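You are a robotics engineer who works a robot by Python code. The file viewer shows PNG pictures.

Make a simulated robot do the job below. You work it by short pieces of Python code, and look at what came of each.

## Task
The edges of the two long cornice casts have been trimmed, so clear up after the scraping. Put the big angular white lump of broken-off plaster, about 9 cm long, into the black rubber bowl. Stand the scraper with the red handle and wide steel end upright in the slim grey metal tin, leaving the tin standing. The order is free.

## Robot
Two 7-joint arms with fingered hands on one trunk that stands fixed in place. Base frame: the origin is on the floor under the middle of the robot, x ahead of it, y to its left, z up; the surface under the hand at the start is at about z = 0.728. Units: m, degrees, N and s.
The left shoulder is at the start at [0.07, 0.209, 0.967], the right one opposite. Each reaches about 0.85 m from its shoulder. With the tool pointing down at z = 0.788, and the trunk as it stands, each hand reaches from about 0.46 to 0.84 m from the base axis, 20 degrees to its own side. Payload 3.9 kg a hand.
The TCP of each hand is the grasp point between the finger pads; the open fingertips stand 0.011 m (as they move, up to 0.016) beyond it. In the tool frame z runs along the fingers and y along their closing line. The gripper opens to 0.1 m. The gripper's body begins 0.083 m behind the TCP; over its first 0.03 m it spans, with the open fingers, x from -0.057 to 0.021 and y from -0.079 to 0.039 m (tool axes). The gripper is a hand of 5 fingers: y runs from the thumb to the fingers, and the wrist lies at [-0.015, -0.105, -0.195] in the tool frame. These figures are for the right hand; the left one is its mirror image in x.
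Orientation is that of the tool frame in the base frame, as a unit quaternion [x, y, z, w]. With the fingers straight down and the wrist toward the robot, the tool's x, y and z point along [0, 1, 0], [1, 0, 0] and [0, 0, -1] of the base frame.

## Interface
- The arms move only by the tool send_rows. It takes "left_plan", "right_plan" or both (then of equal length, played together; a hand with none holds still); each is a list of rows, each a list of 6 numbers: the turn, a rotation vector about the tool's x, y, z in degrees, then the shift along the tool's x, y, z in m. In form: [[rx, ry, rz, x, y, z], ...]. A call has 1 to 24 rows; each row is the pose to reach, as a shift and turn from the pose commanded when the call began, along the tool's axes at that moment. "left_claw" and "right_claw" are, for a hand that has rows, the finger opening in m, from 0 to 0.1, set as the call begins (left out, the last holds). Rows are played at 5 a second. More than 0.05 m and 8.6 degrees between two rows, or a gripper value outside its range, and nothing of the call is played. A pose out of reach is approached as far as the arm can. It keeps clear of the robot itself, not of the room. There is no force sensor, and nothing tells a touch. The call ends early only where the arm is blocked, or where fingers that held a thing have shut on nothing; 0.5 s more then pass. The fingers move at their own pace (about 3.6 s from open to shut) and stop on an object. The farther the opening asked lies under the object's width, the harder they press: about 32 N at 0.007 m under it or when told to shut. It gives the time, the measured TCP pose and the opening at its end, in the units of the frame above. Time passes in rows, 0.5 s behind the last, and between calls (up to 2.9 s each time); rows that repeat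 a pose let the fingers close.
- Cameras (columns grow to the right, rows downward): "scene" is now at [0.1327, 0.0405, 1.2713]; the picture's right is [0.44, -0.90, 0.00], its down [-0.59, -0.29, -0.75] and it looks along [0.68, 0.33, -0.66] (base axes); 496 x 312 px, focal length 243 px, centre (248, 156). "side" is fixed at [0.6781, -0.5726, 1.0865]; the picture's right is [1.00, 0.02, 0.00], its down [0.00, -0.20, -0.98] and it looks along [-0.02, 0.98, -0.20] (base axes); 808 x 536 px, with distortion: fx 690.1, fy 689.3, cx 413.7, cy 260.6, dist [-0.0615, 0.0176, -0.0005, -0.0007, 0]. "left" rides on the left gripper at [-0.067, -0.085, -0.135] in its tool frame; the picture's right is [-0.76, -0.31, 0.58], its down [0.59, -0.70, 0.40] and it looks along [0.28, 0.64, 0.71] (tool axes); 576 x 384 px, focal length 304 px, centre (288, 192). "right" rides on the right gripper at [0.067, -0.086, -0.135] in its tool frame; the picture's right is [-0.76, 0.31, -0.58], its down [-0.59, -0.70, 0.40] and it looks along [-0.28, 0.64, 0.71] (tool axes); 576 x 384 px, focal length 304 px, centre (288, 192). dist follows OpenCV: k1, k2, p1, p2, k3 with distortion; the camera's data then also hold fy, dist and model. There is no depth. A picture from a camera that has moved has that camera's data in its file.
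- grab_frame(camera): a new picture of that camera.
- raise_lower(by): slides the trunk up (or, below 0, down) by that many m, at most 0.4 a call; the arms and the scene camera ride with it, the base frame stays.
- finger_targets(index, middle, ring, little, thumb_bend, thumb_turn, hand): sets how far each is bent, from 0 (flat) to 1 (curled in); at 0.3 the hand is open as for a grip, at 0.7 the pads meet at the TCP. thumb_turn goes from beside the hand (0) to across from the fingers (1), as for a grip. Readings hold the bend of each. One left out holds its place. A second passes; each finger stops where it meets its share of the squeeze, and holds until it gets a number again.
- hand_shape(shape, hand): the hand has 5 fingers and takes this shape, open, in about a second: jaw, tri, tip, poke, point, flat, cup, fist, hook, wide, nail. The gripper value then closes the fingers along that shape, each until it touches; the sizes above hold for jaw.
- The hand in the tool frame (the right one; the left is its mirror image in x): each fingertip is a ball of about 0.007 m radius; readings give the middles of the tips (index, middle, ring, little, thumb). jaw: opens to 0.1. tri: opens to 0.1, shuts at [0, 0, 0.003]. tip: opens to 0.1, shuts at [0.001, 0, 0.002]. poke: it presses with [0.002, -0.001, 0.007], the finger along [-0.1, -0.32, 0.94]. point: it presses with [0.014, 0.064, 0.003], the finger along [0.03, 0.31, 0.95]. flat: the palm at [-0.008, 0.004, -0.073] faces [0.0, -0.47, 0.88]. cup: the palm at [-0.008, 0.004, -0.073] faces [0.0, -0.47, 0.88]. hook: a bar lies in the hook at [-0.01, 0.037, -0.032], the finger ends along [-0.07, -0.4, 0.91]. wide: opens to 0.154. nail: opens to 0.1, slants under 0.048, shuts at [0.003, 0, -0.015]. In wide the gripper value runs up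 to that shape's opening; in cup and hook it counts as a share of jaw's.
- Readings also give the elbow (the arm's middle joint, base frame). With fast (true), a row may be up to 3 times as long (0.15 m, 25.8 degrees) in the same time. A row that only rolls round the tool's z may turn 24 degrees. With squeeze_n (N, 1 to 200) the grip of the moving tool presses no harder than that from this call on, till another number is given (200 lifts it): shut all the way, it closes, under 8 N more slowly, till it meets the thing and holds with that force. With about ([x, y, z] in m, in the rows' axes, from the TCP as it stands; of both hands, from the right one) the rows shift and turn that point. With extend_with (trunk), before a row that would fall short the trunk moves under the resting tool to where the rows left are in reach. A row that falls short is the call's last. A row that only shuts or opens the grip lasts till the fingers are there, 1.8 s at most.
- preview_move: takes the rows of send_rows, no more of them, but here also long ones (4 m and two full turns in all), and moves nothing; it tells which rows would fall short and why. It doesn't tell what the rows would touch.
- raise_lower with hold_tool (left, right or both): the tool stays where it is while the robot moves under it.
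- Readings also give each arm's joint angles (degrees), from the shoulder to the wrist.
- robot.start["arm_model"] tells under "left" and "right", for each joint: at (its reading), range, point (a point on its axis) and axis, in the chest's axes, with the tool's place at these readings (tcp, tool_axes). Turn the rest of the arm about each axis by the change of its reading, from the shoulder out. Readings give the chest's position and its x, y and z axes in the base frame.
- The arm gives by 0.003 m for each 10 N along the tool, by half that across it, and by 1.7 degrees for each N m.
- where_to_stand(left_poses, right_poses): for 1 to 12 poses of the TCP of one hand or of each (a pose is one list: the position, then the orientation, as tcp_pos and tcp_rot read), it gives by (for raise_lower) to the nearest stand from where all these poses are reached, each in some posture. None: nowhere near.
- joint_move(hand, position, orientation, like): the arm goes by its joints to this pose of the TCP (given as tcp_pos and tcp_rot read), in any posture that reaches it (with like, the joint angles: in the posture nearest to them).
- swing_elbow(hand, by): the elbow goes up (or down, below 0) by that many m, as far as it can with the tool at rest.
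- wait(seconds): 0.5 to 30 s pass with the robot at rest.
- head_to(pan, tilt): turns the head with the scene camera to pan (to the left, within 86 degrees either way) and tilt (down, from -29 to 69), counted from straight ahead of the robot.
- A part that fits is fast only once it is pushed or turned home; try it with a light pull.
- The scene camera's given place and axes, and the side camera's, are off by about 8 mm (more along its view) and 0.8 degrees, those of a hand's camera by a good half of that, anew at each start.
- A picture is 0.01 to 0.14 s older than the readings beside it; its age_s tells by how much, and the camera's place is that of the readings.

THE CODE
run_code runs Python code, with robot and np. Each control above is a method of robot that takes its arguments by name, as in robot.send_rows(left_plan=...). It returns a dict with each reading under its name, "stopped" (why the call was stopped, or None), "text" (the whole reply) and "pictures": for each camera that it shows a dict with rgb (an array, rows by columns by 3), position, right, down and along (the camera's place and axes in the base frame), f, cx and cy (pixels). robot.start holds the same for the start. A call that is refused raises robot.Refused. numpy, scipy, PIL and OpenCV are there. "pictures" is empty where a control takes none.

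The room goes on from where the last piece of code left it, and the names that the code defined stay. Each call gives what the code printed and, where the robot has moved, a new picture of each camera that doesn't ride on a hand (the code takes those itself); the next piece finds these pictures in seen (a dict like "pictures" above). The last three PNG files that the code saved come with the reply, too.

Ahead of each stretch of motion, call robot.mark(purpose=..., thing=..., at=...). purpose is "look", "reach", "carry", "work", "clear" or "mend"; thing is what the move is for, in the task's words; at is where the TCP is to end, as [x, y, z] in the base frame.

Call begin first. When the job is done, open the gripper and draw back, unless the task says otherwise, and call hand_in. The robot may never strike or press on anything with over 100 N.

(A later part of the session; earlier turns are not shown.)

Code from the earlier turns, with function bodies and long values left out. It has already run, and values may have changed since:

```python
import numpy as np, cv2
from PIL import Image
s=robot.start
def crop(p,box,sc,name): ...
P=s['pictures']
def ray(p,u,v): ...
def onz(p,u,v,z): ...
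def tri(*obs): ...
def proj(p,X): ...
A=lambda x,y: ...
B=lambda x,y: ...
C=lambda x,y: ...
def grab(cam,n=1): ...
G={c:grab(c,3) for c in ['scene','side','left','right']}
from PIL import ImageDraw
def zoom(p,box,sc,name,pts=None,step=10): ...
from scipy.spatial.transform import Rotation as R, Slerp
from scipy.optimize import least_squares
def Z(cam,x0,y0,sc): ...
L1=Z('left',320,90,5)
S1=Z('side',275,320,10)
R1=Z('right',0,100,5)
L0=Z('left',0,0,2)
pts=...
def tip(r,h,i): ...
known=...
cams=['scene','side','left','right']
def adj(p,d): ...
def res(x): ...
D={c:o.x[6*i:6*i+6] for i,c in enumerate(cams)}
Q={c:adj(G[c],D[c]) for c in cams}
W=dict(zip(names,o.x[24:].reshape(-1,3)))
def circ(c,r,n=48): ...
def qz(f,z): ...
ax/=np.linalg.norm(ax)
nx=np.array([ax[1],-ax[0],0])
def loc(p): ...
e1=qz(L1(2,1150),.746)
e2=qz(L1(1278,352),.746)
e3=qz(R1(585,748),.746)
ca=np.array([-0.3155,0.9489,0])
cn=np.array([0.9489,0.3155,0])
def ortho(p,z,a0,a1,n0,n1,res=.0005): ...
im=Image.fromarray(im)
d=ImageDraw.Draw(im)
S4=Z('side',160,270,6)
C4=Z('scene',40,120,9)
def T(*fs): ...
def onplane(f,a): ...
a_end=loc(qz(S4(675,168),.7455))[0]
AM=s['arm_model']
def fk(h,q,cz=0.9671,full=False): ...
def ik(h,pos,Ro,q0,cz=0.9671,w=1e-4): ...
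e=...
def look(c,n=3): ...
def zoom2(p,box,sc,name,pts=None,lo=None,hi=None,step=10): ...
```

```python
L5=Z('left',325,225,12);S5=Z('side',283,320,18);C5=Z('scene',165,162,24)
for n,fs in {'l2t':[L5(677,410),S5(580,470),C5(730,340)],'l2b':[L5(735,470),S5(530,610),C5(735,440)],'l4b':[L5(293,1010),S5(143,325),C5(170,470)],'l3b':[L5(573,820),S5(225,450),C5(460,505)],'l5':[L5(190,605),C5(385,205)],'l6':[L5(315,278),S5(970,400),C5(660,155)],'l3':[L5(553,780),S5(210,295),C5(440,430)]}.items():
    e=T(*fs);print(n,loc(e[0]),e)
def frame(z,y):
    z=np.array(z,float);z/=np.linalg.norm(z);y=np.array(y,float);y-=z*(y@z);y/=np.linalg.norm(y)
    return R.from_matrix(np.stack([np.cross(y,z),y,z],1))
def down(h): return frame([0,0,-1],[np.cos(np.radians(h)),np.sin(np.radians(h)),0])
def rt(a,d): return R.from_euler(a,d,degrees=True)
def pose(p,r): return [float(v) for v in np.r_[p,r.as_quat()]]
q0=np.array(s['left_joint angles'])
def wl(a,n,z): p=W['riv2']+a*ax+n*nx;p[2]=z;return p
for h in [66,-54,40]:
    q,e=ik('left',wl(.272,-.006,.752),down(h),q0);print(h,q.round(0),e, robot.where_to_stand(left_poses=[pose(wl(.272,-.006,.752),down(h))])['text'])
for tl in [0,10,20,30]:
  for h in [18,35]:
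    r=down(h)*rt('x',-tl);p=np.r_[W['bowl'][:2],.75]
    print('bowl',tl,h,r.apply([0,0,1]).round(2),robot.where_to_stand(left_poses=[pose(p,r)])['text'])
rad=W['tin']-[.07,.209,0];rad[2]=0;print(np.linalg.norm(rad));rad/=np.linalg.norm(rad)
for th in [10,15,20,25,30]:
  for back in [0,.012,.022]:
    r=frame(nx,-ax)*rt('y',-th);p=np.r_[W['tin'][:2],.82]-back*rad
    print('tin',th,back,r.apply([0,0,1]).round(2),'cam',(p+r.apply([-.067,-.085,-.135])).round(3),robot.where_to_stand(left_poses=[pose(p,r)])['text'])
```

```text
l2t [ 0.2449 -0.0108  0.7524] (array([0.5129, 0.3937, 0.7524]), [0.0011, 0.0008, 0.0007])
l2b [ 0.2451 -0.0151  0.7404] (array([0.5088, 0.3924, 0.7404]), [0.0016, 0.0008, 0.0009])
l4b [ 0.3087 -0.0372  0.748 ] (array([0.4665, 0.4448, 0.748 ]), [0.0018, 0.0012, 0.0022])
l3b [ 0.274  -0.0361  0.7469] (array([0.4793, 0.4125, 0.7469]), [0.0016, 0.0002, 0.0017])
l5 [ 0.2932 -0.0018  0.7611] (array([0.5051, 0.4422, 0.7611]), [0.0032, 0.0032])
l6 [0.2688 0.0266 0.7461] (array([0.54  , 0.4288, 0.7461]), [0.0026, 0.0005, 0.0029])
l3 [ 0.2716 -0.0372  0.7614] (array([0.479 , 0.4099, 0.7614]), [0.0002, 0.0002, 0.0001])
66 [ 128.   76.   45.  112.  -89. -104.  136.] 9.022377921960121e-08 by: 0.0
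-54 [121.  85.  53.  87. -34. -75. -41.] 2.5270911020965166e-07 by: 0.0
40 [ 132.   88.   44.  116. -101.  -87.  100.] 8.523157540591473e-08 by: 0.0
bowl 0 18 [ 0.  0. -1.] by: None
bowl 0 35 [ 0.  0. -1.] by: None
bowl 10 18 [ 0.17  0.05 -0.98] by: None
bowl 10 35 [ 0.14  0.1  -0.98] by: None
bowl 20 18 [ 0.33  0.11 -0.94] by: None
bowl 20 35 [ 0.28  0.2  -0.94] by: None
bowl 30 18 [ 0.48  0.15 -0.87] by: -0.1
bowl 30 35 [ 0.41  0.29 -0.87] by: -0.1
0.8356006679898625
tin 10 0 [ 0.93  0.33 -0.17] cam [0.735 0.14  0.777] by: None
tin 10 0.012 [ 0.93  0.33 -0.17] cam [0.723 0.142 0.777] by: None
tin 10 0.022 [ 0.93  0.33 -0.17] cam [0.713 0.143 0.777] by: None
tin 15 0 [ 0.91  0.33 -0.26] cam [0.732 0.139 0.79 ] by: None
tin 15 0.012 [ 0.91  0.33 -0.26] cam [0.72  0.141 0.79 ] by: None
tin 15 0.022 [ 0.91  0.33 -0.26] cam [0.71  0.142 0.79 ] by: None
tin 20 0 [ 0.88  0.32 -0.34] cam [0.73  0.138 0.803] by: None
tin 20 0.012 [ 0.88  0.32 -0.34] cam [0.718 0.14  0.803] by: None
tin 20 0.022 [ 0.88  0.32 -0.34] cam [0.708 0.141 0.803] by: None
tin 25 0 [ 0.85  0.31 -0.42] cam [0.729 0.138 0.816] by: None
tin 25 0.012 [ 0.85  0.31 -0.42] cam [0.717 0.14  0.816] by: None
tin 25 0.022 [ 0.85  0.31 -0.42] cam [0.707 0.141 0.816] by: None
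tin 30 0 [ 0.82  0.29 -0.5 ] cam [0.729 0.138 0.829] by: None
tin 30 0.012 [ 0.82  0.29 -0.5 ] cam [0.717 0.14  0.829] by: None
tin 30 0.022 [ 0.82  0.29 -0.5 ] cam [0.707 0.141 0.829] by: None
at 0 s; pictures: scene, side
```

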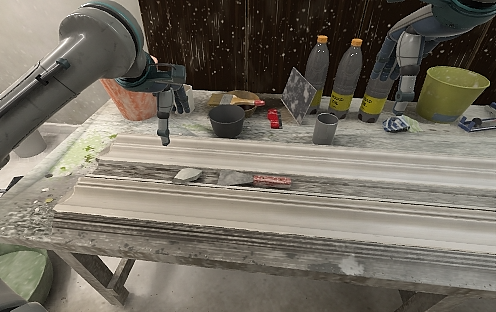

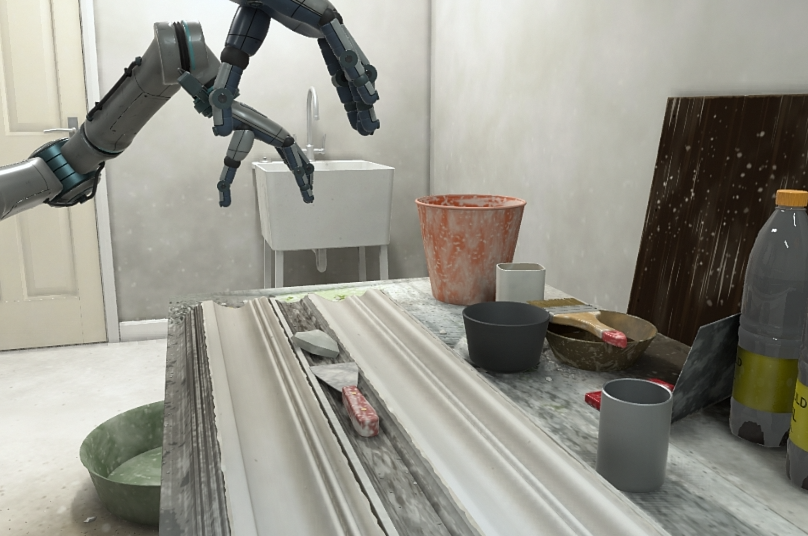

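```python
cur={'left':(np.array(s['left_tcp_pos']),R.from_quat(s['left_tcp_rot'])),'right':(np.array(s['right_tcp_pos']),R.from_quat(s['right_tcp_rot']))}
def rows(h,poses):
    p0,r0=cur[h]
    return [[float(v) for v in np.r_[np.degrees((r0.inv()*r).as_rotvec()),r0.inv().apply(p-p0)]] for p,r in poses]
WR=np.array([.015,-.105,-.195])
for th in [20]:
  for back in [0,.01,.02,.03,.04,.05]:
    r=frame(nx,-ax)*rt('y',-th);p=np.r_[W['tin'][:2],.886]-back*rad
    print(th,back,'wrist d',np.linalg.norm(p+r.apply(WR)-[.07,.209,.967]).round(4),ik('left',p,r,q0)[0].round(0),robot.where_to_stand(left_poses=[pose(p,r)])['text'])
    print(robot.preview_move(left_plan=rows('left',[(p-.1*rad,r),(p,r)]))['text'])
for back in [0,.01,.02,.03,.04,.05]:
    r=down(18)*rt('x',-15);p=np.r_[W['bowl'][:2],.80]-back*cn
    print(back,'wrist d',np.linalg.norm(p+r.apply(WR)-[.07,.209,.967]).round(4),robot.where_to_stand(left_poses=[pose(p,r)])['text'])
    print(robot.preview_move(left_plan=rows('left',[(p,r)]))['text'])
```

```text
20 0 wrist d 0.6295 [  91.    0.   83.   11.  -50.  -20. -102.] by: None
left hand would fall short: row 2 (row 2: the arm is stretched; short by 0.003 m and 0.0 degrees; no clear posture reaches the last pose from here; with extend_with the robot looks for a place from which the rows are in reach)
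left fingertips at the last pose, as now bent (base frame): [[0.916, 0.058, 0.879], [0.926, 0.059, 0.893], [0.928, 0.059, 0.911], [0.913, 0.058, 0.932], [0.882, 0.166, 0.883]]
20 0.01 wrist d 0.6195 [ 92.  10.  83.  30. -80. -16. -73.] by: None
every row is in reach
left fingertips at the last pose, as now bent (base frame): [[0.906, 0.059, 0.879], [0.916, 0.06, 0.893], [0.918, 0.06, 0.911], [0.903, 0.059, 0.932], [0.872, 0.167, 0.883]]
20 0.02 wrist d 0.6095 [ 96.  14.  72.  39. -88. -13. -55.] by: None
every row is in reach
left fingertips at the last pose, as now bent (base frame): [[0.896, 0.06, 0.879], [0.906, 0.062, 0.893], [0.908, 0.061, 0.911], [0.893, 0.06, 0.932], [0.862, 0.168, 0.883]]
20 0.03 wrist d 0.5995 [ 109.   11.   40.   46. -131.   -1.   12.] by: None
every row is in reach
left fingertips at the last pose, as now bent (base frame): [[0.886, 0.061, 0.879], [0.896, 0.063, 0.893], [0.898, 0.063, 0.911], [0.883, 0.061, 0.932], [0.853, 0.17, 0.883]]
20 0.04 wrist d 0.5895 [ 109.   15.   47.   51. -134.   -5.    9.] by: 0.0
every row is in reach
left fingertips at the last pose, as now bent (base frame): [[0.876, 0.063, 0.879], [0.886, 0.064, 0.893], [0.888, 0.064, 0.911], [0.873, 0.063, 0.932], [0.843, 0.171, 0.883]]
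20 0.05 wrist d 0.5795 [ 109.   19.   51.   56. -137.   -9.   10.] by: 0.0
every row is in reach
left fingertips at the last pose, as now bent (base frame): [[0.866, 0.064, 0.879], [0.876, 0.065, 0.893], [0.878, 0.065, 0.911], [0.863, 0.064, 0.932], [0.833, 0.172, 0.883]]
0 wrist d 0.6148 by: None
every row is in reach
left fingertips at the last pose, as now bent (base frame): [[0.85, 0.46, 0.813], [0.848, 0.477, 0.809], [0.843, 0.493, 0.813], [0.829, 0.505, 0.833], [0.745, 0.432, 0.78]]
0.01 wrist d 0.6048 by: None
every row is in reach
left fingertips at the last pose, as now bent (base frame): [[0.841, 0.457, 0.813], [0.838, 0.474, 0.809], [0.833, 0.49, 0.813], [0.82, 0.501, 0.833], [0.736, 0.429, 0.78]]
0.02 wrist d 0.5948 by: 0.0
every row is in reach
left fingertips at the last pose, as now bent (base frame): [[0.831, 0.454, 0.813], [0.829, 0.471, 0.809], [0.824, 0.487, 0.813], [0.81, 0.498, 0.833], [0.726, 0.426, 0.78]]
0.03 wrist d 0.5848 by: 0.0
every row is in reach
left fingertips at the last pose, as now bent (base frame): [[0.822, 0.451, 0.813], [0.819, 0.468, 0.809], [0.814, 0.484, 0.813], [0.801, 0.495, 0.833], [0.717, 0.423, 0.78]]
0.04 wrist d 0.5748 by: 0.0
every row is in reach
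left fingertips at the last pose, as now bent (base frame): [[0.812, 0.447, 0.813], [0.81, 0.464, 0.809], [0.805, 0.481, 0.813], [0.791, 0.492, 0.833], [0.707, 0.42, 0.78]]
0.05 wrist d 0.5648 by: 0.0
every row is in reach
left fingertips at the last pose, as now bent (base frame): [[0.803, 0.444, 0.813], [0.8, 0.461, 0.809], [0.795, 0.477, 0.813], [0.782, 0.489, 0.833], [0.698, 0.416, 0.78]]
at 0 s; pictures: scene, side
```

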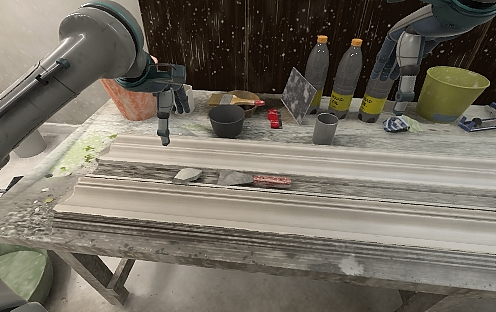

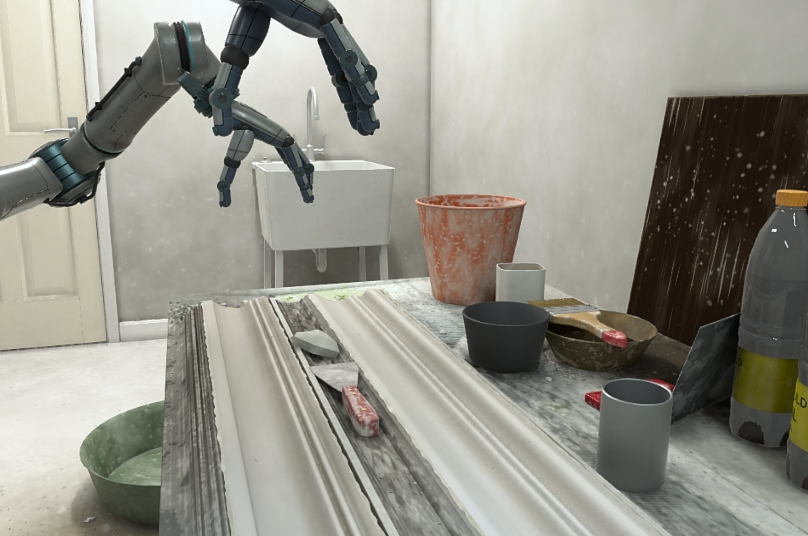

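```python
from scipy.interpolate import PchipInterpolator, CubicSpline
last=s
def path(h,wps,n=None,vmax=.035,wmax=7.0):
    ps=[cur[h][0]]+[np.array(p,float) for p,r in wps];rs=R.concatenate([cur[h][1]]+[r for p,r in wps])
    seg=[max(np.linalg.norm(ps[i+1]-ps[i])/vmax,np.degrees((rs[i].inv()*rs[i+1]).magnitude())/wmax,1e-3) for i in range(len(ps)-1)]
    tt=np.r_[0,np.cumsum(seg)]
    f=PchipInterpolator(tt,np.array(ps));sl=Slerp(tt,rs)
    if n is None: n=max(2,int(np.ceil(tt[-1]))+2)
    w=np.minimum(np.minimum(np.arange(n)+1,n-np.arange(n)),3.);u=np.clip(np.cumsum(w)/w.sum()*tt[-1],0,tt[-1])
    return [(f(x),sl(x)) for x in u]
def play(h,poses,claw=None,**kw):
    global last
    a={h+'_plan':rows(h,poses)}
    if claw is not None:a[h+'_claw']=claw
    r=robot.send_rows(**a,**kw);last=r
    cur[h]=poses[-1]
    p=np.array(r[h+'_tcp_pos']);q=R.from_quat(r[h+'_tcp_rot'])
    print('t',r['t'],'stopped',r['stopped'],'pos',p,'err',(p-poses[-1][0]).round(4),np.degrees((q*poses[-1][1].inv()).as_rotvec()).round(2),'w',r[h+'_gripper_width'],'q',r[h+'_joint angles'],'chest',r['chest position'])
    return r
def tips(r,h='left'): return np.array([tip(r,h,i) for i in range(5)])
gl=wl(0.2692,-0.0045,0.758);rl=down(70)
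pre=gl+[0,0,.04]
pl=path('left',[(pre,rl)])
print(len(pl),robot.preview_move(left_plan=rows('left',pl))['text'])
robot.mark(purpose='reach',thing='the big angular white lump of plaster',at=gl.tolist())
r=play('left',pl,claw=0.062)
print(r['text']);print([loc(p) for p in tips(r)]);print(r['pictures'].keys())
```

```text
10 every row is in reach
left fingertips at the last pose, as now bent (base frame): [[0.535, 0.47, 0.796], [0.519, 0.477, 0.792], [0.504, 0.484, 0.796], [0.488, 0.485, 0.817], [0.49, 0.366, 0.793]]
t 2.5 stopped None pos [0.5112 0.4198 0.7955] err [ 0.0006  0.0011 -0.0025] [ 0.11 -0.02  0.19] w 0.062 q [134.5, 72.7, 43.8, 110.2, -79.5, -111.7, 140.1] chest [-0.0006, -0.0005, 0.9671]
t: 2.5
left_tcp_pos: [0.5112, 0.4198, 0.7955]
left_tcp_rot: [0.172, 0.985, 0.001, 0.0]
left_gripper_width: 0.062
left_shape: jaw
left_bend: [0.45, 0.45, 0.45, 0.45, 0.46, 0.99]
left_fingertips: [[-0.0052, 0.0375, 0.0037], [0.0112, 0.0382, 0.0044], [0.0272, 0.0389, 0.0012], [0.0433, 0.0386, -0.0147], [0.0005, -0.0399, 0.0024]]
left_joint angles: [134.5, 72.7, 43.8, 110.2, -79.5, -111.7, 140.1]
left_elbow: [0.1589, 0.4787, 1.0269]
right_tcp_pos: [0.568, 0.001, 1.0797]
right_tcp_rot: [0.585, 0.811, 0.0, 0.0]
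right_gripper_width: 0.0999
right_shape: jaw
right_bend: [0.3, 0.3, 0.3, 0.3, 0.3, 0.98]
right_fingertips: [[0.0062, 0.0545, -0.0002], [-0.0107, 0.0567, 0.004], [-0.0285, 0.0565, -0.0003], [-0.0435, 0.0526, -0.0209], [0.0, -0.0582, 0.0028]]
right_joint angles: [144.7, 19.5, 64.2, 75.4, 97.1, 81.5, -171.3]
right_elbow: [0.2429, -0.2803, 1.1891]
left joints allow a turn about the tool's z of: [330.0, -90.0]
trunk travel left (down, up): [-0.609, 0.231]
chest position: [-0.0006, -0.0005, 0.9671]
chest axes: [[1.0, 0.0, -0.0001], [0.0, 1.0, 0.0001], [0.0001, -0.0001, 1.0]]
head pan, tilt: [26.1, 41.2]
[array([0.2957, 0.0243, 0.7919]), array([0.3067, 0.0121, 0.7912]), array([3.174e-01, 2.000e-04, 7.944e-01]), array([ 0.3274, -0.0124,  0.8103]), array([ 0.2396, -0.0293,  0.793 ])]
dict_keys([])
at 2 s; pictures: scene, side
```

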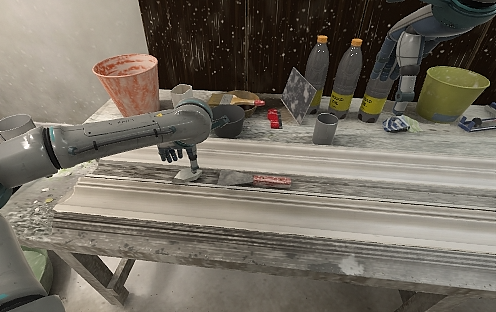

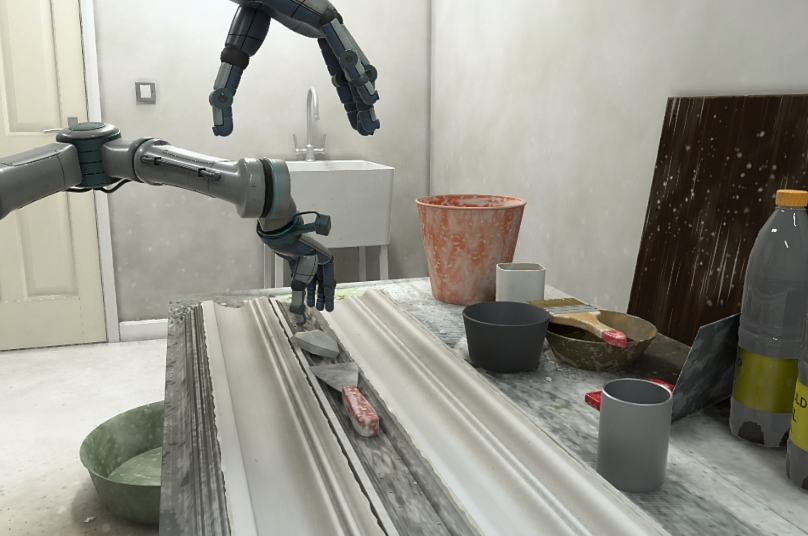

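```python
G1={c:grab(c,2) for c in ['left','side','scene']}
V={c:adj(G1[c],D[c]) for c in G1}
r1=robot.grab_frame(camera='left');print(r1.keys());print(r1['text'])
LP=[W[n] for n in ['l1','l2','l3','l4','l5','l6']]
tp=tips(last)
zoom(V['left'],(0,0,576,384),2,'a.png',pts=np.r_[LP,tp,[W['bn'],W['bf'],W['riv1']]],step=50)
zoom2(V['side'],(245,195,365,370),7,'b.png',pts=np.r_[LP,tp,[V['left']['position']]])
zoom2(V['left'],(240,150,460,340),6,'c.png',pts=np.r_[LP,tp])
```

```text
dict_keys(['stopped', 'text', 'taken', 'pictures'])
taken
at 2 s; pictures: a.png, b.png, c.png
```

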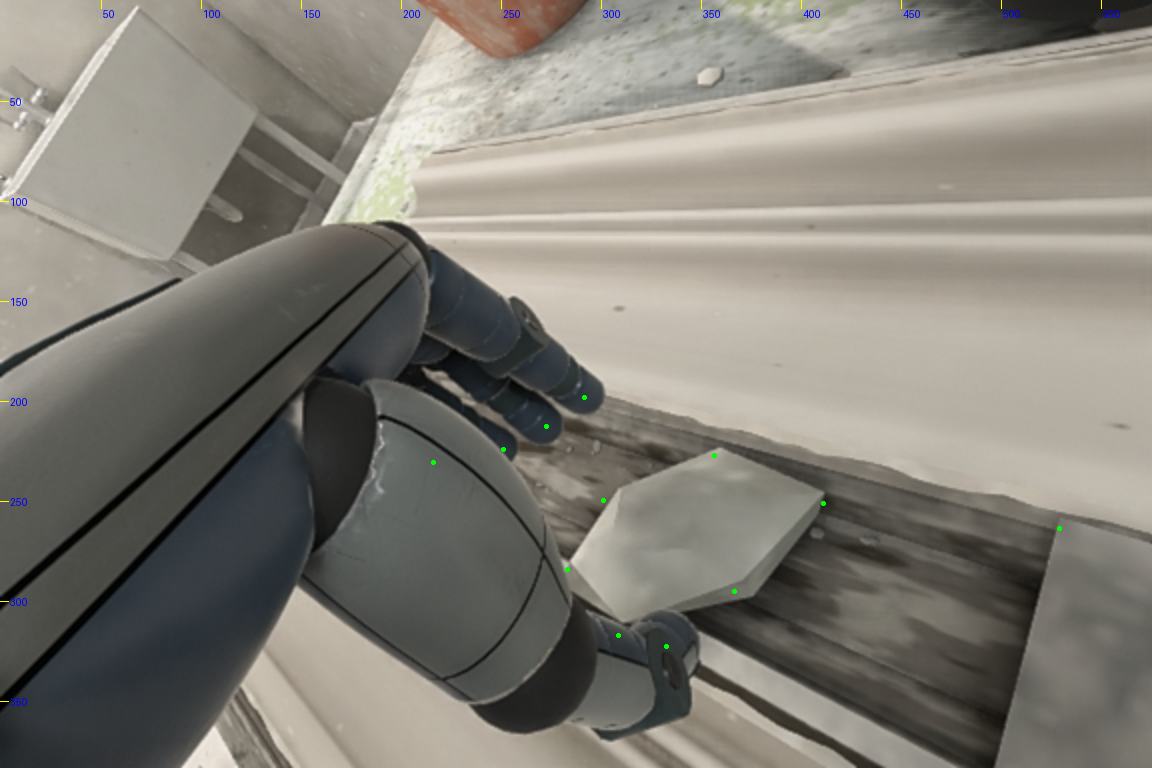

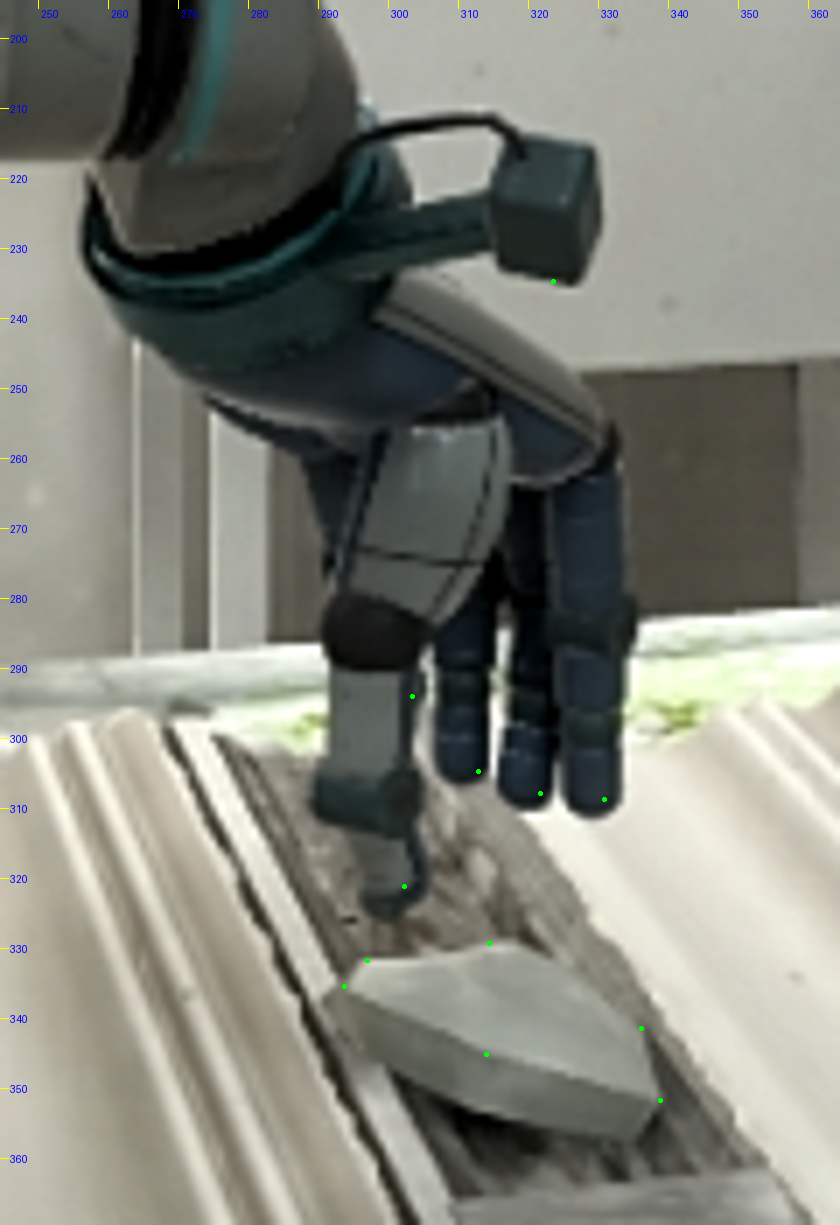

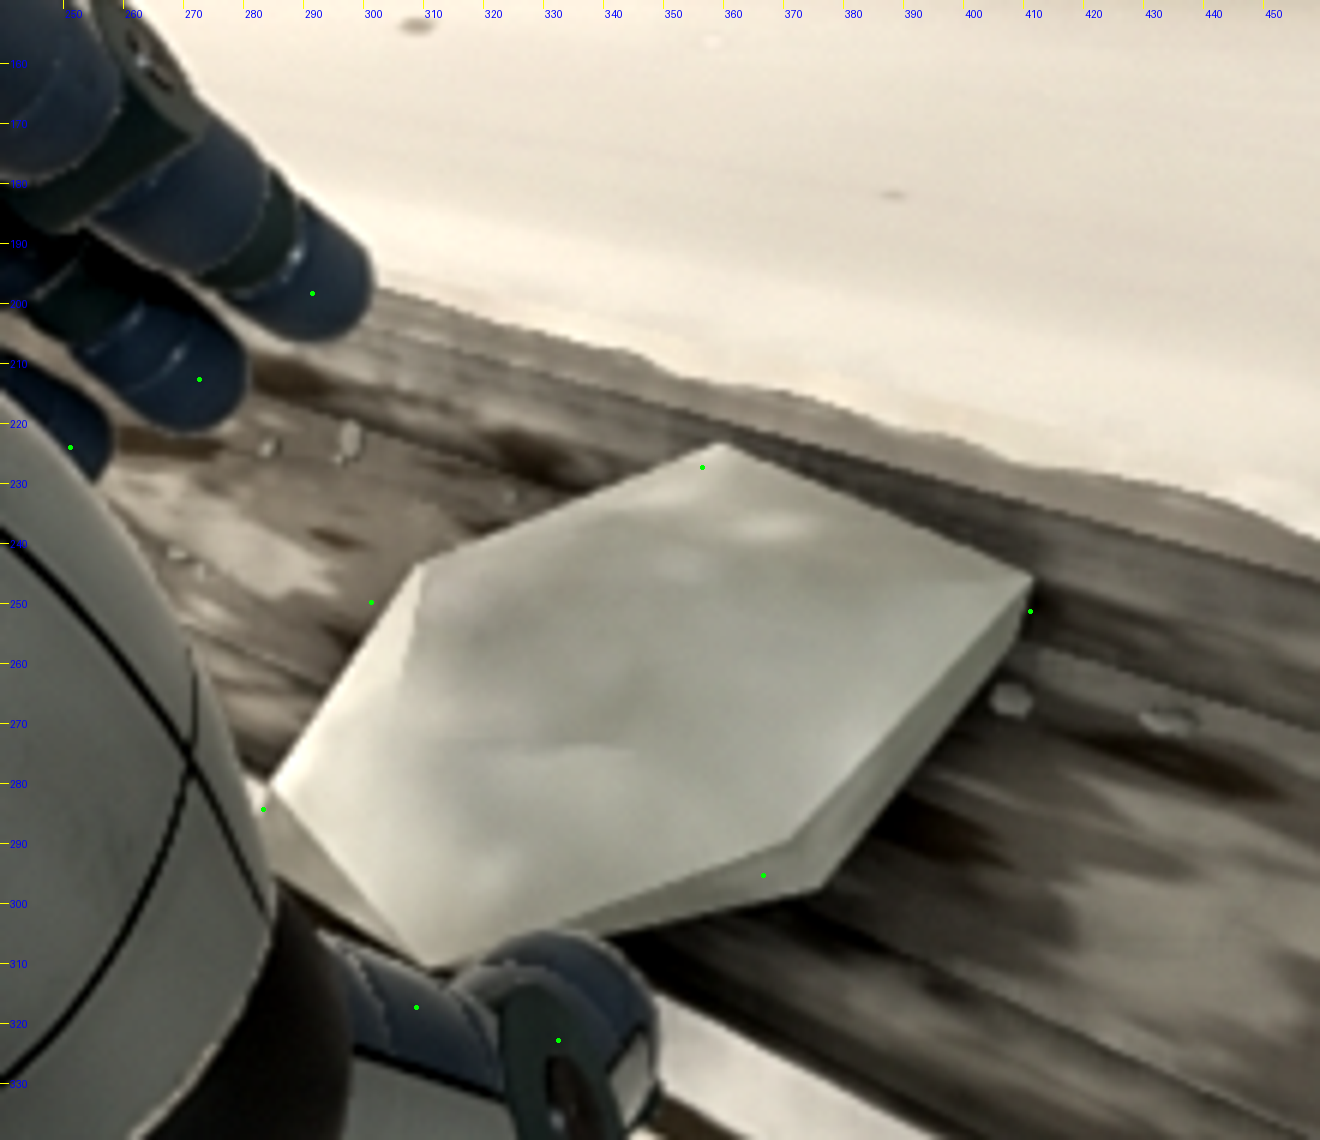

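```python
# camera->tool relation from the start
def camM(p): return np.stack([p['right'],p['down'],p['along']],1)
R_s=R.from_quat(s['left_tcp_rot']);c_t=R_s.inv().apply(P['left']['position']-np.array(s['left_tcp_pos']));c_R=R_s.inv()*R.from_matrix(camM(P['left']))
def tcp_from(p):
    r=R.from_matrix(camM(p))*c_R.inv();return p['position']-r.apply(c_t),r
p1,r1=tcp_from(G1['left']);print(c_t,p1,cur['left'][0],np.degrees((r1*cur['left'][1].inv()).as_rotvec()))
VIEW={c:(c,G[c]) for c in cams};VIEW['left1']=('left',G1['left'])
L6=Z('left1',240,150,6);L7=Z('left1',0,0,2);S6=Z('side',245,195,7)
pts['l1'].append(L6(1034,577));pts['l2']=[L5(677,410),S5(580,470),L6(788,840)];pts['l3'].append(L6(432,975));pts['l4'].append(L6(270,790))
pts['l5']=[L1(104,930),S1(430,95),L6(420,565)];pts['l6'].append(L6(722,441));pts['bf'].append(L7(1060,516))
pts['l2b']=[L5(735,470),S5(530,610),L6(822,888)]
pts['cr1']=[L5(703,241),L6(1010,700)];pts['cr2']=[L5(803,138),L6(1167,718)]
pts['spot']=[L0(591,505),L6(416,25),S1(838,146)]
pts['spot2']=[L1(410,485),L7(1120,426)]
for i,xy in [(0,(593,790)),(1,(526,783)),(2,(462,758))]:
    known.append((p1+r1.apply(last['left_fingertips'][i]),S6(*xy)))
for i,xy in [(0,(315,287)),(1,(190,378))]:
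    known.append((p1+r1.apply(last['left_fingertips'][i]),L6(*xy)))
def bundle(verbose=True):
    global D,Q,W
    names=list(pts)
    X0=np.array([W[n] if n in W else tri(*[(adj(VIEW[c][1],D[VIEW[c][0]]),u,v) for c,u,v in pts[n]])[0] for n in names])
    def mk(x):
        D={c:x[6*i:6*i+6] for i,c in enumerate(cams)};return D,{k:adj(p,D[c]) for k,(c,p) in VIEW.items()}
    def res(x):
        D,Q=mk(x);X=x[24:].reshape(-1,3);r=[]
        for n,p in zip(names,X):
            for c,u,v in pts[n]: r+=list((proj(Q[c],p)[0]-[u,v])/(0.6 if c in cams else 1.0))
        for p,(c,u,v) in known: r+=list((proj(Q[c],p)[0]-[u,v])/(1.0 if c in('side','scene') else 2))
        for c in cams:
            k=1 if c in('side','scene') else .6
            r+=list(D[c][:3]/np.radians(.5*k))+list(D[c][3:]/(np.array([.005,.005,.008])*k))
        return np.array(r)
    o=least_squares(res,np.r_[np.concatenate([D[c] for c in cams]),X0.ravel()],loss='soft_l1')
    D,Q=mk(o.x);W=dict(zip(names,o.x[24:].reshape(-1,3)))
    if verbose:
        for c in cams: print(c,np.degrees(D[c][:3]).round(2),D[c][3:].round(4))
        for n in names: print(n,W[n].round(4),[np.round(proj(Q[c],W[n])[0]-[u,v],1).tolist() for c,u,v in pts[n]])
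        print([(c,(proj(Q[c],X)[0]-[u,v]).round(1).tolist()) for X,(c,u,v) in known])
bundle()
np.set_printoptions(suppress=True)
for n in ['l1','l2','l2b','l3','l4','l5','l6','cr1','cr2']: print(n,loc(W[n]),rl.inv().apply(W[n]-gl).round(4))
print('strip',[loc(qz(f,.7455)) for f in [L6(660,995),L6(940,1135),L1(2,1150),L1(500,845)]])
```

```text
[-0.06520817 -0.08659731 -0.1329    ] [0.51160867 0.42107923 0.79688568] [0.5106147  0.41866682 0.798     ] [ 0.03063417 -0.12637279  0.12537133]
scene [-0.05  0.18  0.06] [-0.0002  0.0048  0.0125]
side [-0.3   0.42 -0.31] [-0.0023  0.0003 -0.0048]
left [-0.07 -0.49  0.13] [-0.0047 -0.0004  0.0037]
right [0.1  0.07 0.39] [ 0.0005 -0.0036 -0.0041]
riv1 [0.5914 0.215  0.7529] [[0.1, 0.0], [0.3, -0.1], [-0.1, 0.0], [-0.0, 0.3]]
riv2 [0.6076 0.1683 0.753 ] [[0.3, -0.1], [-0.1, 0.2], [0.1, 0.2]]
bn [0.517  0.3257 0.7443] [[-0.1, -0.3], [-0.2, 0.0], [-0.1, 0.6]]
bf [0.5786 0.3487 0.7439] [[-0.3, 0.2], [0.1, -0.0], [0.2, -0.1], [0.1, 0.2]]
l1 [0.5504 0.3977 0.7405] [[-0.6, -0.0], [-0.0, 0.0], [0.2, -0.0], [0.3, 0.4]]
l2 [0.5151 0.3964 0.7506] [[-0.1, 0.6], [0.1, -0.3], [0.6, -0.1]]
l3 [0.4805 0.4126 0.7599] [[-0.1, -0.2], [0.1, 0.1], [-0.1, 0.1], [-0.2, 0.3]]
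l4 [0.4787 0.445  0.7559] [[0.0, 0.2], [-0.3, -0.2], [0.0, -0.3], [0.7, -0.4]]
l5 [0.5092 0.4484 0.7571] [[0.2, -3.4], [-1.3, 1.4], [-1.5, -0.4]]
l6 [0.5419 0.4345 0.7438] [[0.1, -0.3], [0.2, 0.2], [-0.8, 0.2]]
p1 [1.1804 0.3297 0.8516] [[-0.2, -0.3], [-0.0, 0.2]]
p2 [0.9944 0.1798 0.8535] [[-0.4, 0.2], [-0.2, 0.5], [0.2, -0.3]]
p3 [0.984  0.2184 0.6956] [[0.1, 0.1], [-0.0, -0.1]]
p4 [1.153  0.365  0.7015] [[-0.0, -0.1], [0.0, 0.0]]
cap1 [1.0914 0.2119 1.0037] [[-0.1, -0.2], [-0.0, 0.1]]
cap2 [1.1139 0.0958 1.0006] [[0.1, 0.1], [-0.0, -0.1]]
rt1 [0.9156 0.2696 0.7071] [[0.1, 0.3], [-0.1, 0.0], [-0.1, -0.1]]
rt2 [0.8991 0.3114 0.7136] [[0.1, 0.0], [0.8, -1.3], [-0.4, 0.4]]
ws [1.4946 0.5234 0.5696] [[0.1, -0.5], [0.0, -0.1], [0.3, 0.2]]
tin [0.904  0.1102 0.8016] [[-0.2, 0.4], [0.3, -0.1], [-0.1, 0.0]]
bowl [0.8032 0.4518 0.7873] [[0.6, -0.4], [-0.4, -0.2], [-0.3, 0.5]]
l2b [0.5118 0.3956 0.7385] [[-0.1, 0.4], [0.8, -0.2], [0.2, 0.3]]
cr1 [0.539  0.3954 0.7319] [[0.0, -0.0], [-0.0, -0.0]]
cr2 [0.5471 0.3825 0.7319] [[-0.0, 0.0], [0.0, 0.0]]
spot [0.5666 0.5371 0.7235] [[0.1, 0.4], [0.3, 0.1], [0.3, -0.3]]
spot2 [0.6069 0.3521 0.7385] [[0.4, -0.2], [-0.3, -0.2]]
[('side', [-1.1, -0.6]), ('side', [-1.1, -0.2]), ('side', [0.2, -0.8]), ('side', [0.1, 1.6]), ('scene', [0.3, -0.2]), ('scene', [-0.4, -0.4]), ('left', [1.0, -0.0]), ('right', [0.2, -0.2]), ('left', [1.5, 0.6]), ('right', [-0.3, -1.1]), ('side', [-0.1, -0.2]), ('side', [0.4, 0.1]), ('side', [0.7, 0.5]), ('left1', [-1.1, -1.1]), ('left1', [0.8, -1.7])]
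l1 [0.2352 0.0235 0.7405] [-0.0445 -0.0061  0.0175]
l2 [ 0.2459 -0.0102  0.7506] [-0.0118 -0.0194  0.0074]
l2b [ 0.2462 -0.0136  0.7385] [-0.009  -0.0213  0.0195]
l3 [ 0.2728 -0.0373  0.7599] [ 0.0262 -0.016  -0.0019]
l4 [ 0.3039 -0.0281  0.7559] [0.039  0.0138 0.0021]
l5 [0.2969 0.0018 0.7571] [0.0115 0.0275 0.0009]
l6 [0.2728 0.0279 0.7438] [-0.024   0.0256  0.0142]
cr1 [0.2369 0.012  0.7319] [-0.0346 -0.0122  0.0261]
cr2 [0.222  0.0153 0.7319] [-0.0467 -0.0215  0.0261]
strip [array([ 0.2557, -0.0298,  0.7455]), array([ 0.2258, -0.0293,  0.7455]), array([ 0.3539, -0.0301,  0.7455]), array([ 0.2088, -0.032 ,  0.7455])]
at 2 s; pictures: none, as the robot has not moved
```

```python
cur['left']=(np.array([0.5112,0.4204,0.7963]),rl)
g2=gl+rl.apply([-.002,.004,0]);g2[2]=.753
robot.mark(purpose='reach',thing='the big angular white lump of plaster',at=g2.tolist())
r=play('left',path('left',[(g2,rl)],n=5),claw=0.056)
print(r['left_fingertips'],[loc(p) for p in tips(r)])
V={c:look(c,2) for c in ['left','side']}
tp=tips(r);LP=[W[n] for n in ['l1','l2','l3','l4','l5','l6']]
zoom2(V['side'],(265,280,365,375),10,'b.png',pts=np.r_[LP,tp])
zoom2(V['left'],(220,150,460,384),5,'c.png',pts=np.r_[LP,tp])
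```

```text
t 4.0 stopped None pos [0.5143 0.4203 0.7537] err [ 0.0004 -0.0014  0.0007] [ 0.11 -0.02  0.08] w 0.0561 q [128.2, 72.2, 43.7, 109.5, -85.5, -105.6, 140.5] chest [-0.0006, -0.0003, 0.9666]
[[-0.006, 0.0353, 0.0043], [0.0117, 0.0353, 0.0031], [0.0273, 0.0361, 0.0011], [0.0434, 0.0356, -0.0133], [0.0002, -0.0348, 0.0032]] [array([0.292 , 0.0243, 0.7495]), array([0.3033, 0.0107, 0.7507]), array([ 0.3139, -0.0009,  0.7527]), array([ 0.3237, -0.0136,  0.7671]), array([ 0.242 , -0.0252,  0.7504])]
at 4 s; pictures: scene, side, b.png, c.png
```

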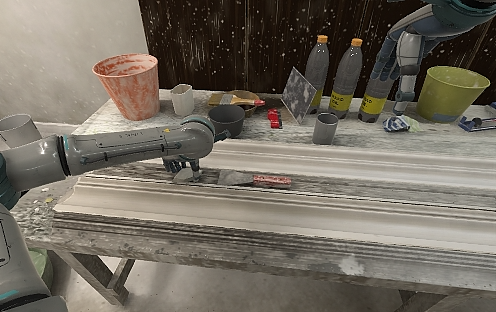

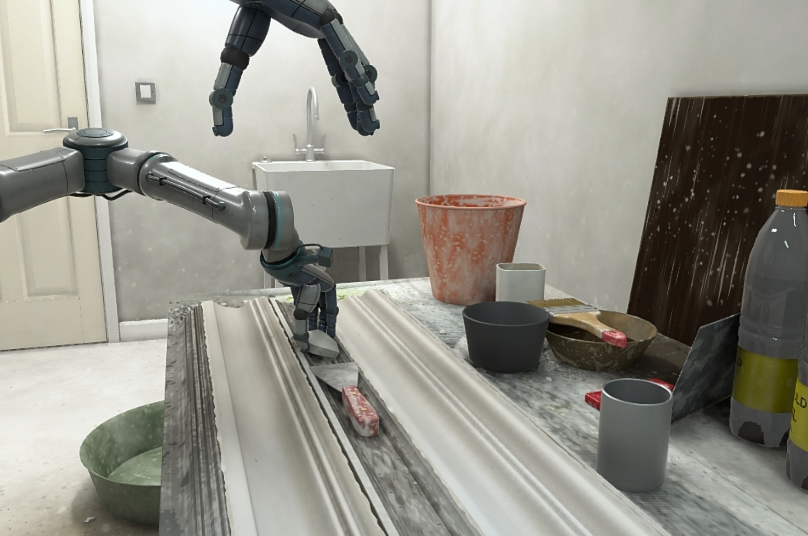

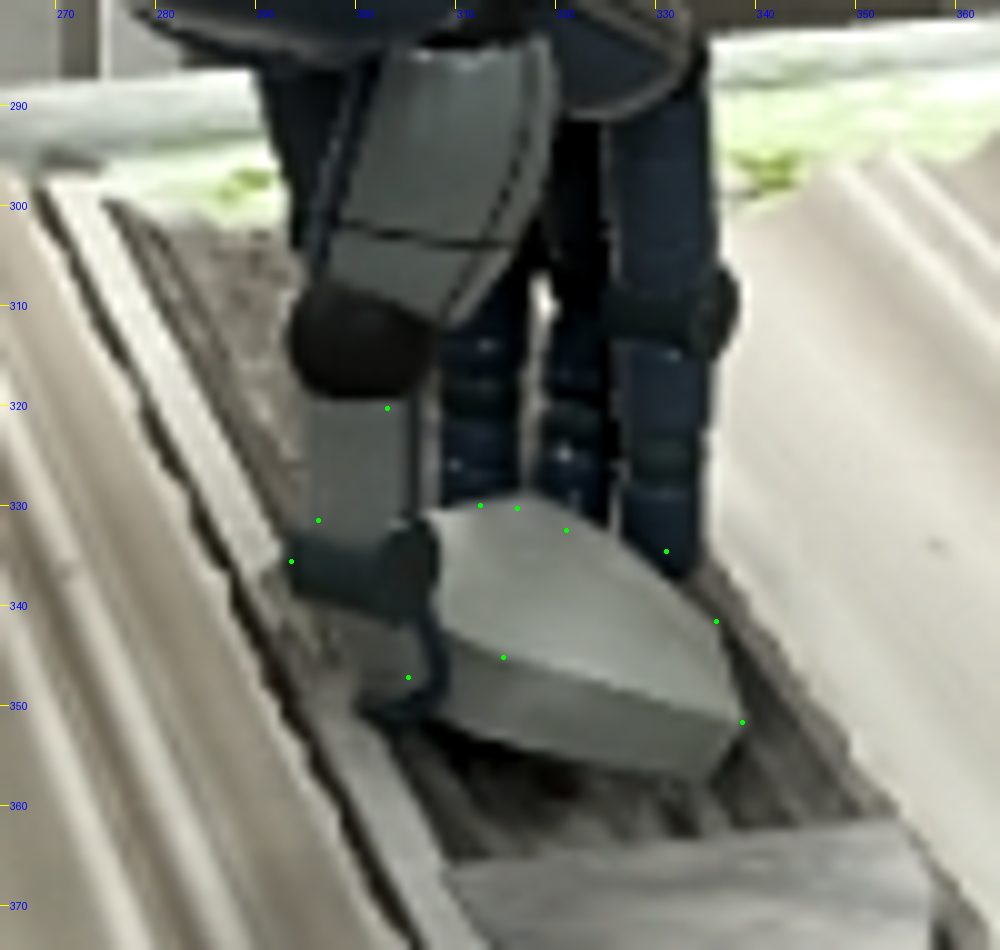

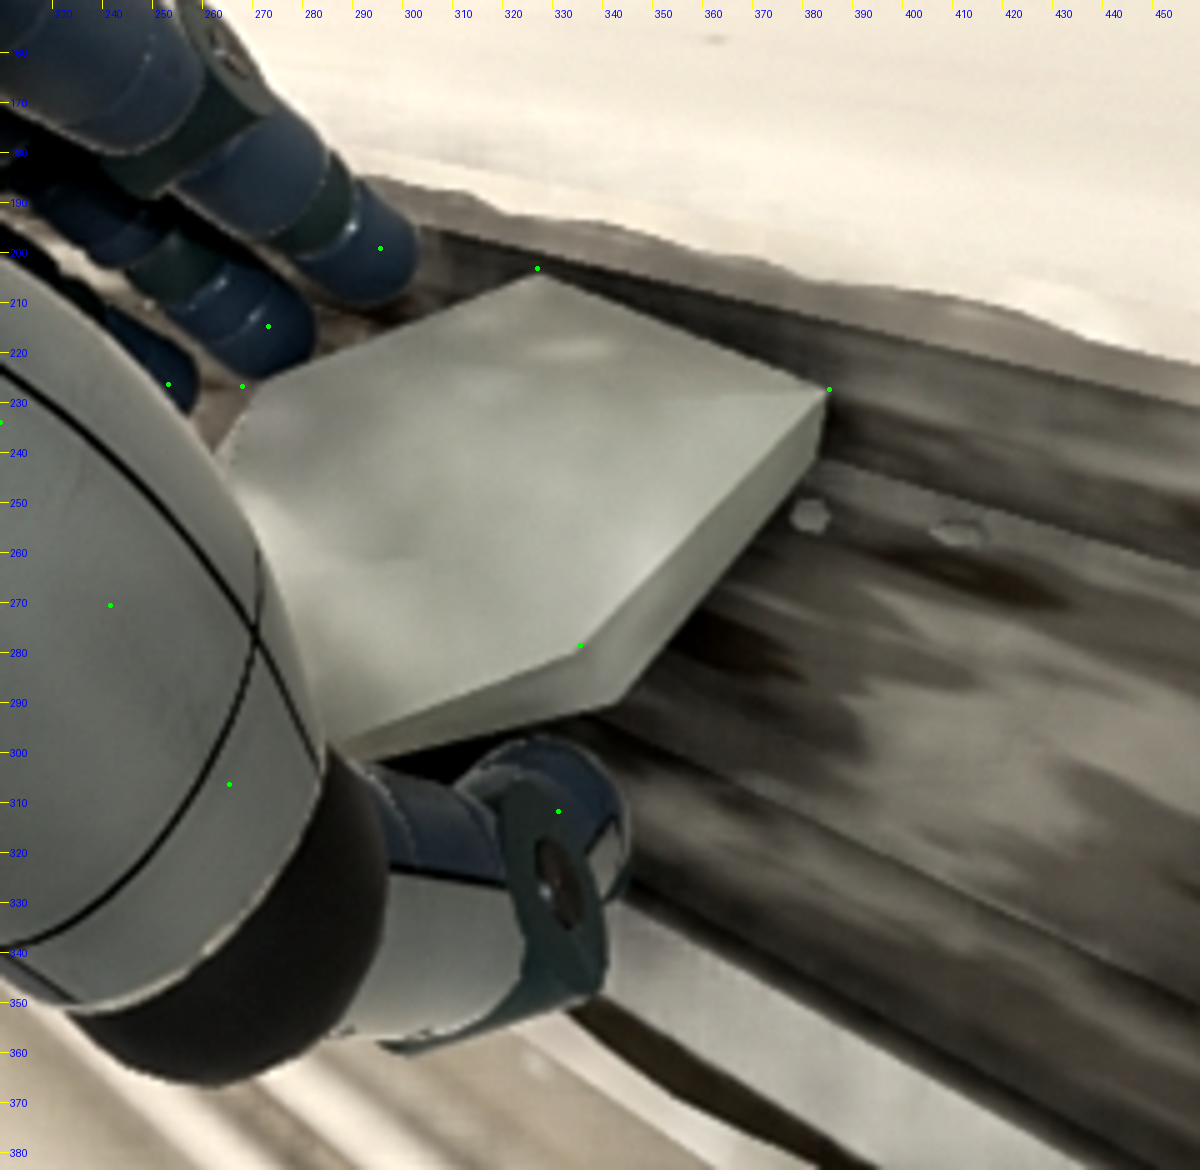

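```python
g3=g2+rl.apply([0,.0015,.002])
r=play('left',[(g3,rl)]*4,claw=0.0,squeeze_n=14)
print(r['left_fingertips'],r['left_bend'])
V={c:look(c,1) for c in ['left','side']}
tp=tips(r)
zoom2(V['side'],(265,280,365,375),8,'b.png',pts=np.r_[LP,tp])
zoom2(V['left'],(220,150,460,384),4,'c.png',pts=np.r_[LP,tp])
```

```text
t 5.2 stopped None pos [0.5146 0.4241 0.7516] err [0.0002 0.0009 0.0006] [ 0.09 -0.13  0.08] w 0.0454 q [128.0, 72.2, 43.6, 109.3, -85.9, -105.1, 140.1] chest [-0.0007, -0.0004, 0.9667]
[[-0.0057, 0.0238, 0.0038], [0.0109, 0.0318, 0.004], [0.0271, 0.0218, 0.0014], [0.0439, 0.0148, -0.0107], [0.0002, -0.0348, 0.0032]] [0.56, 0.5, 0.58, 0.65, 0.49, 1.0]
at 5 s; pictures: scene, side, b.png, c.png
```

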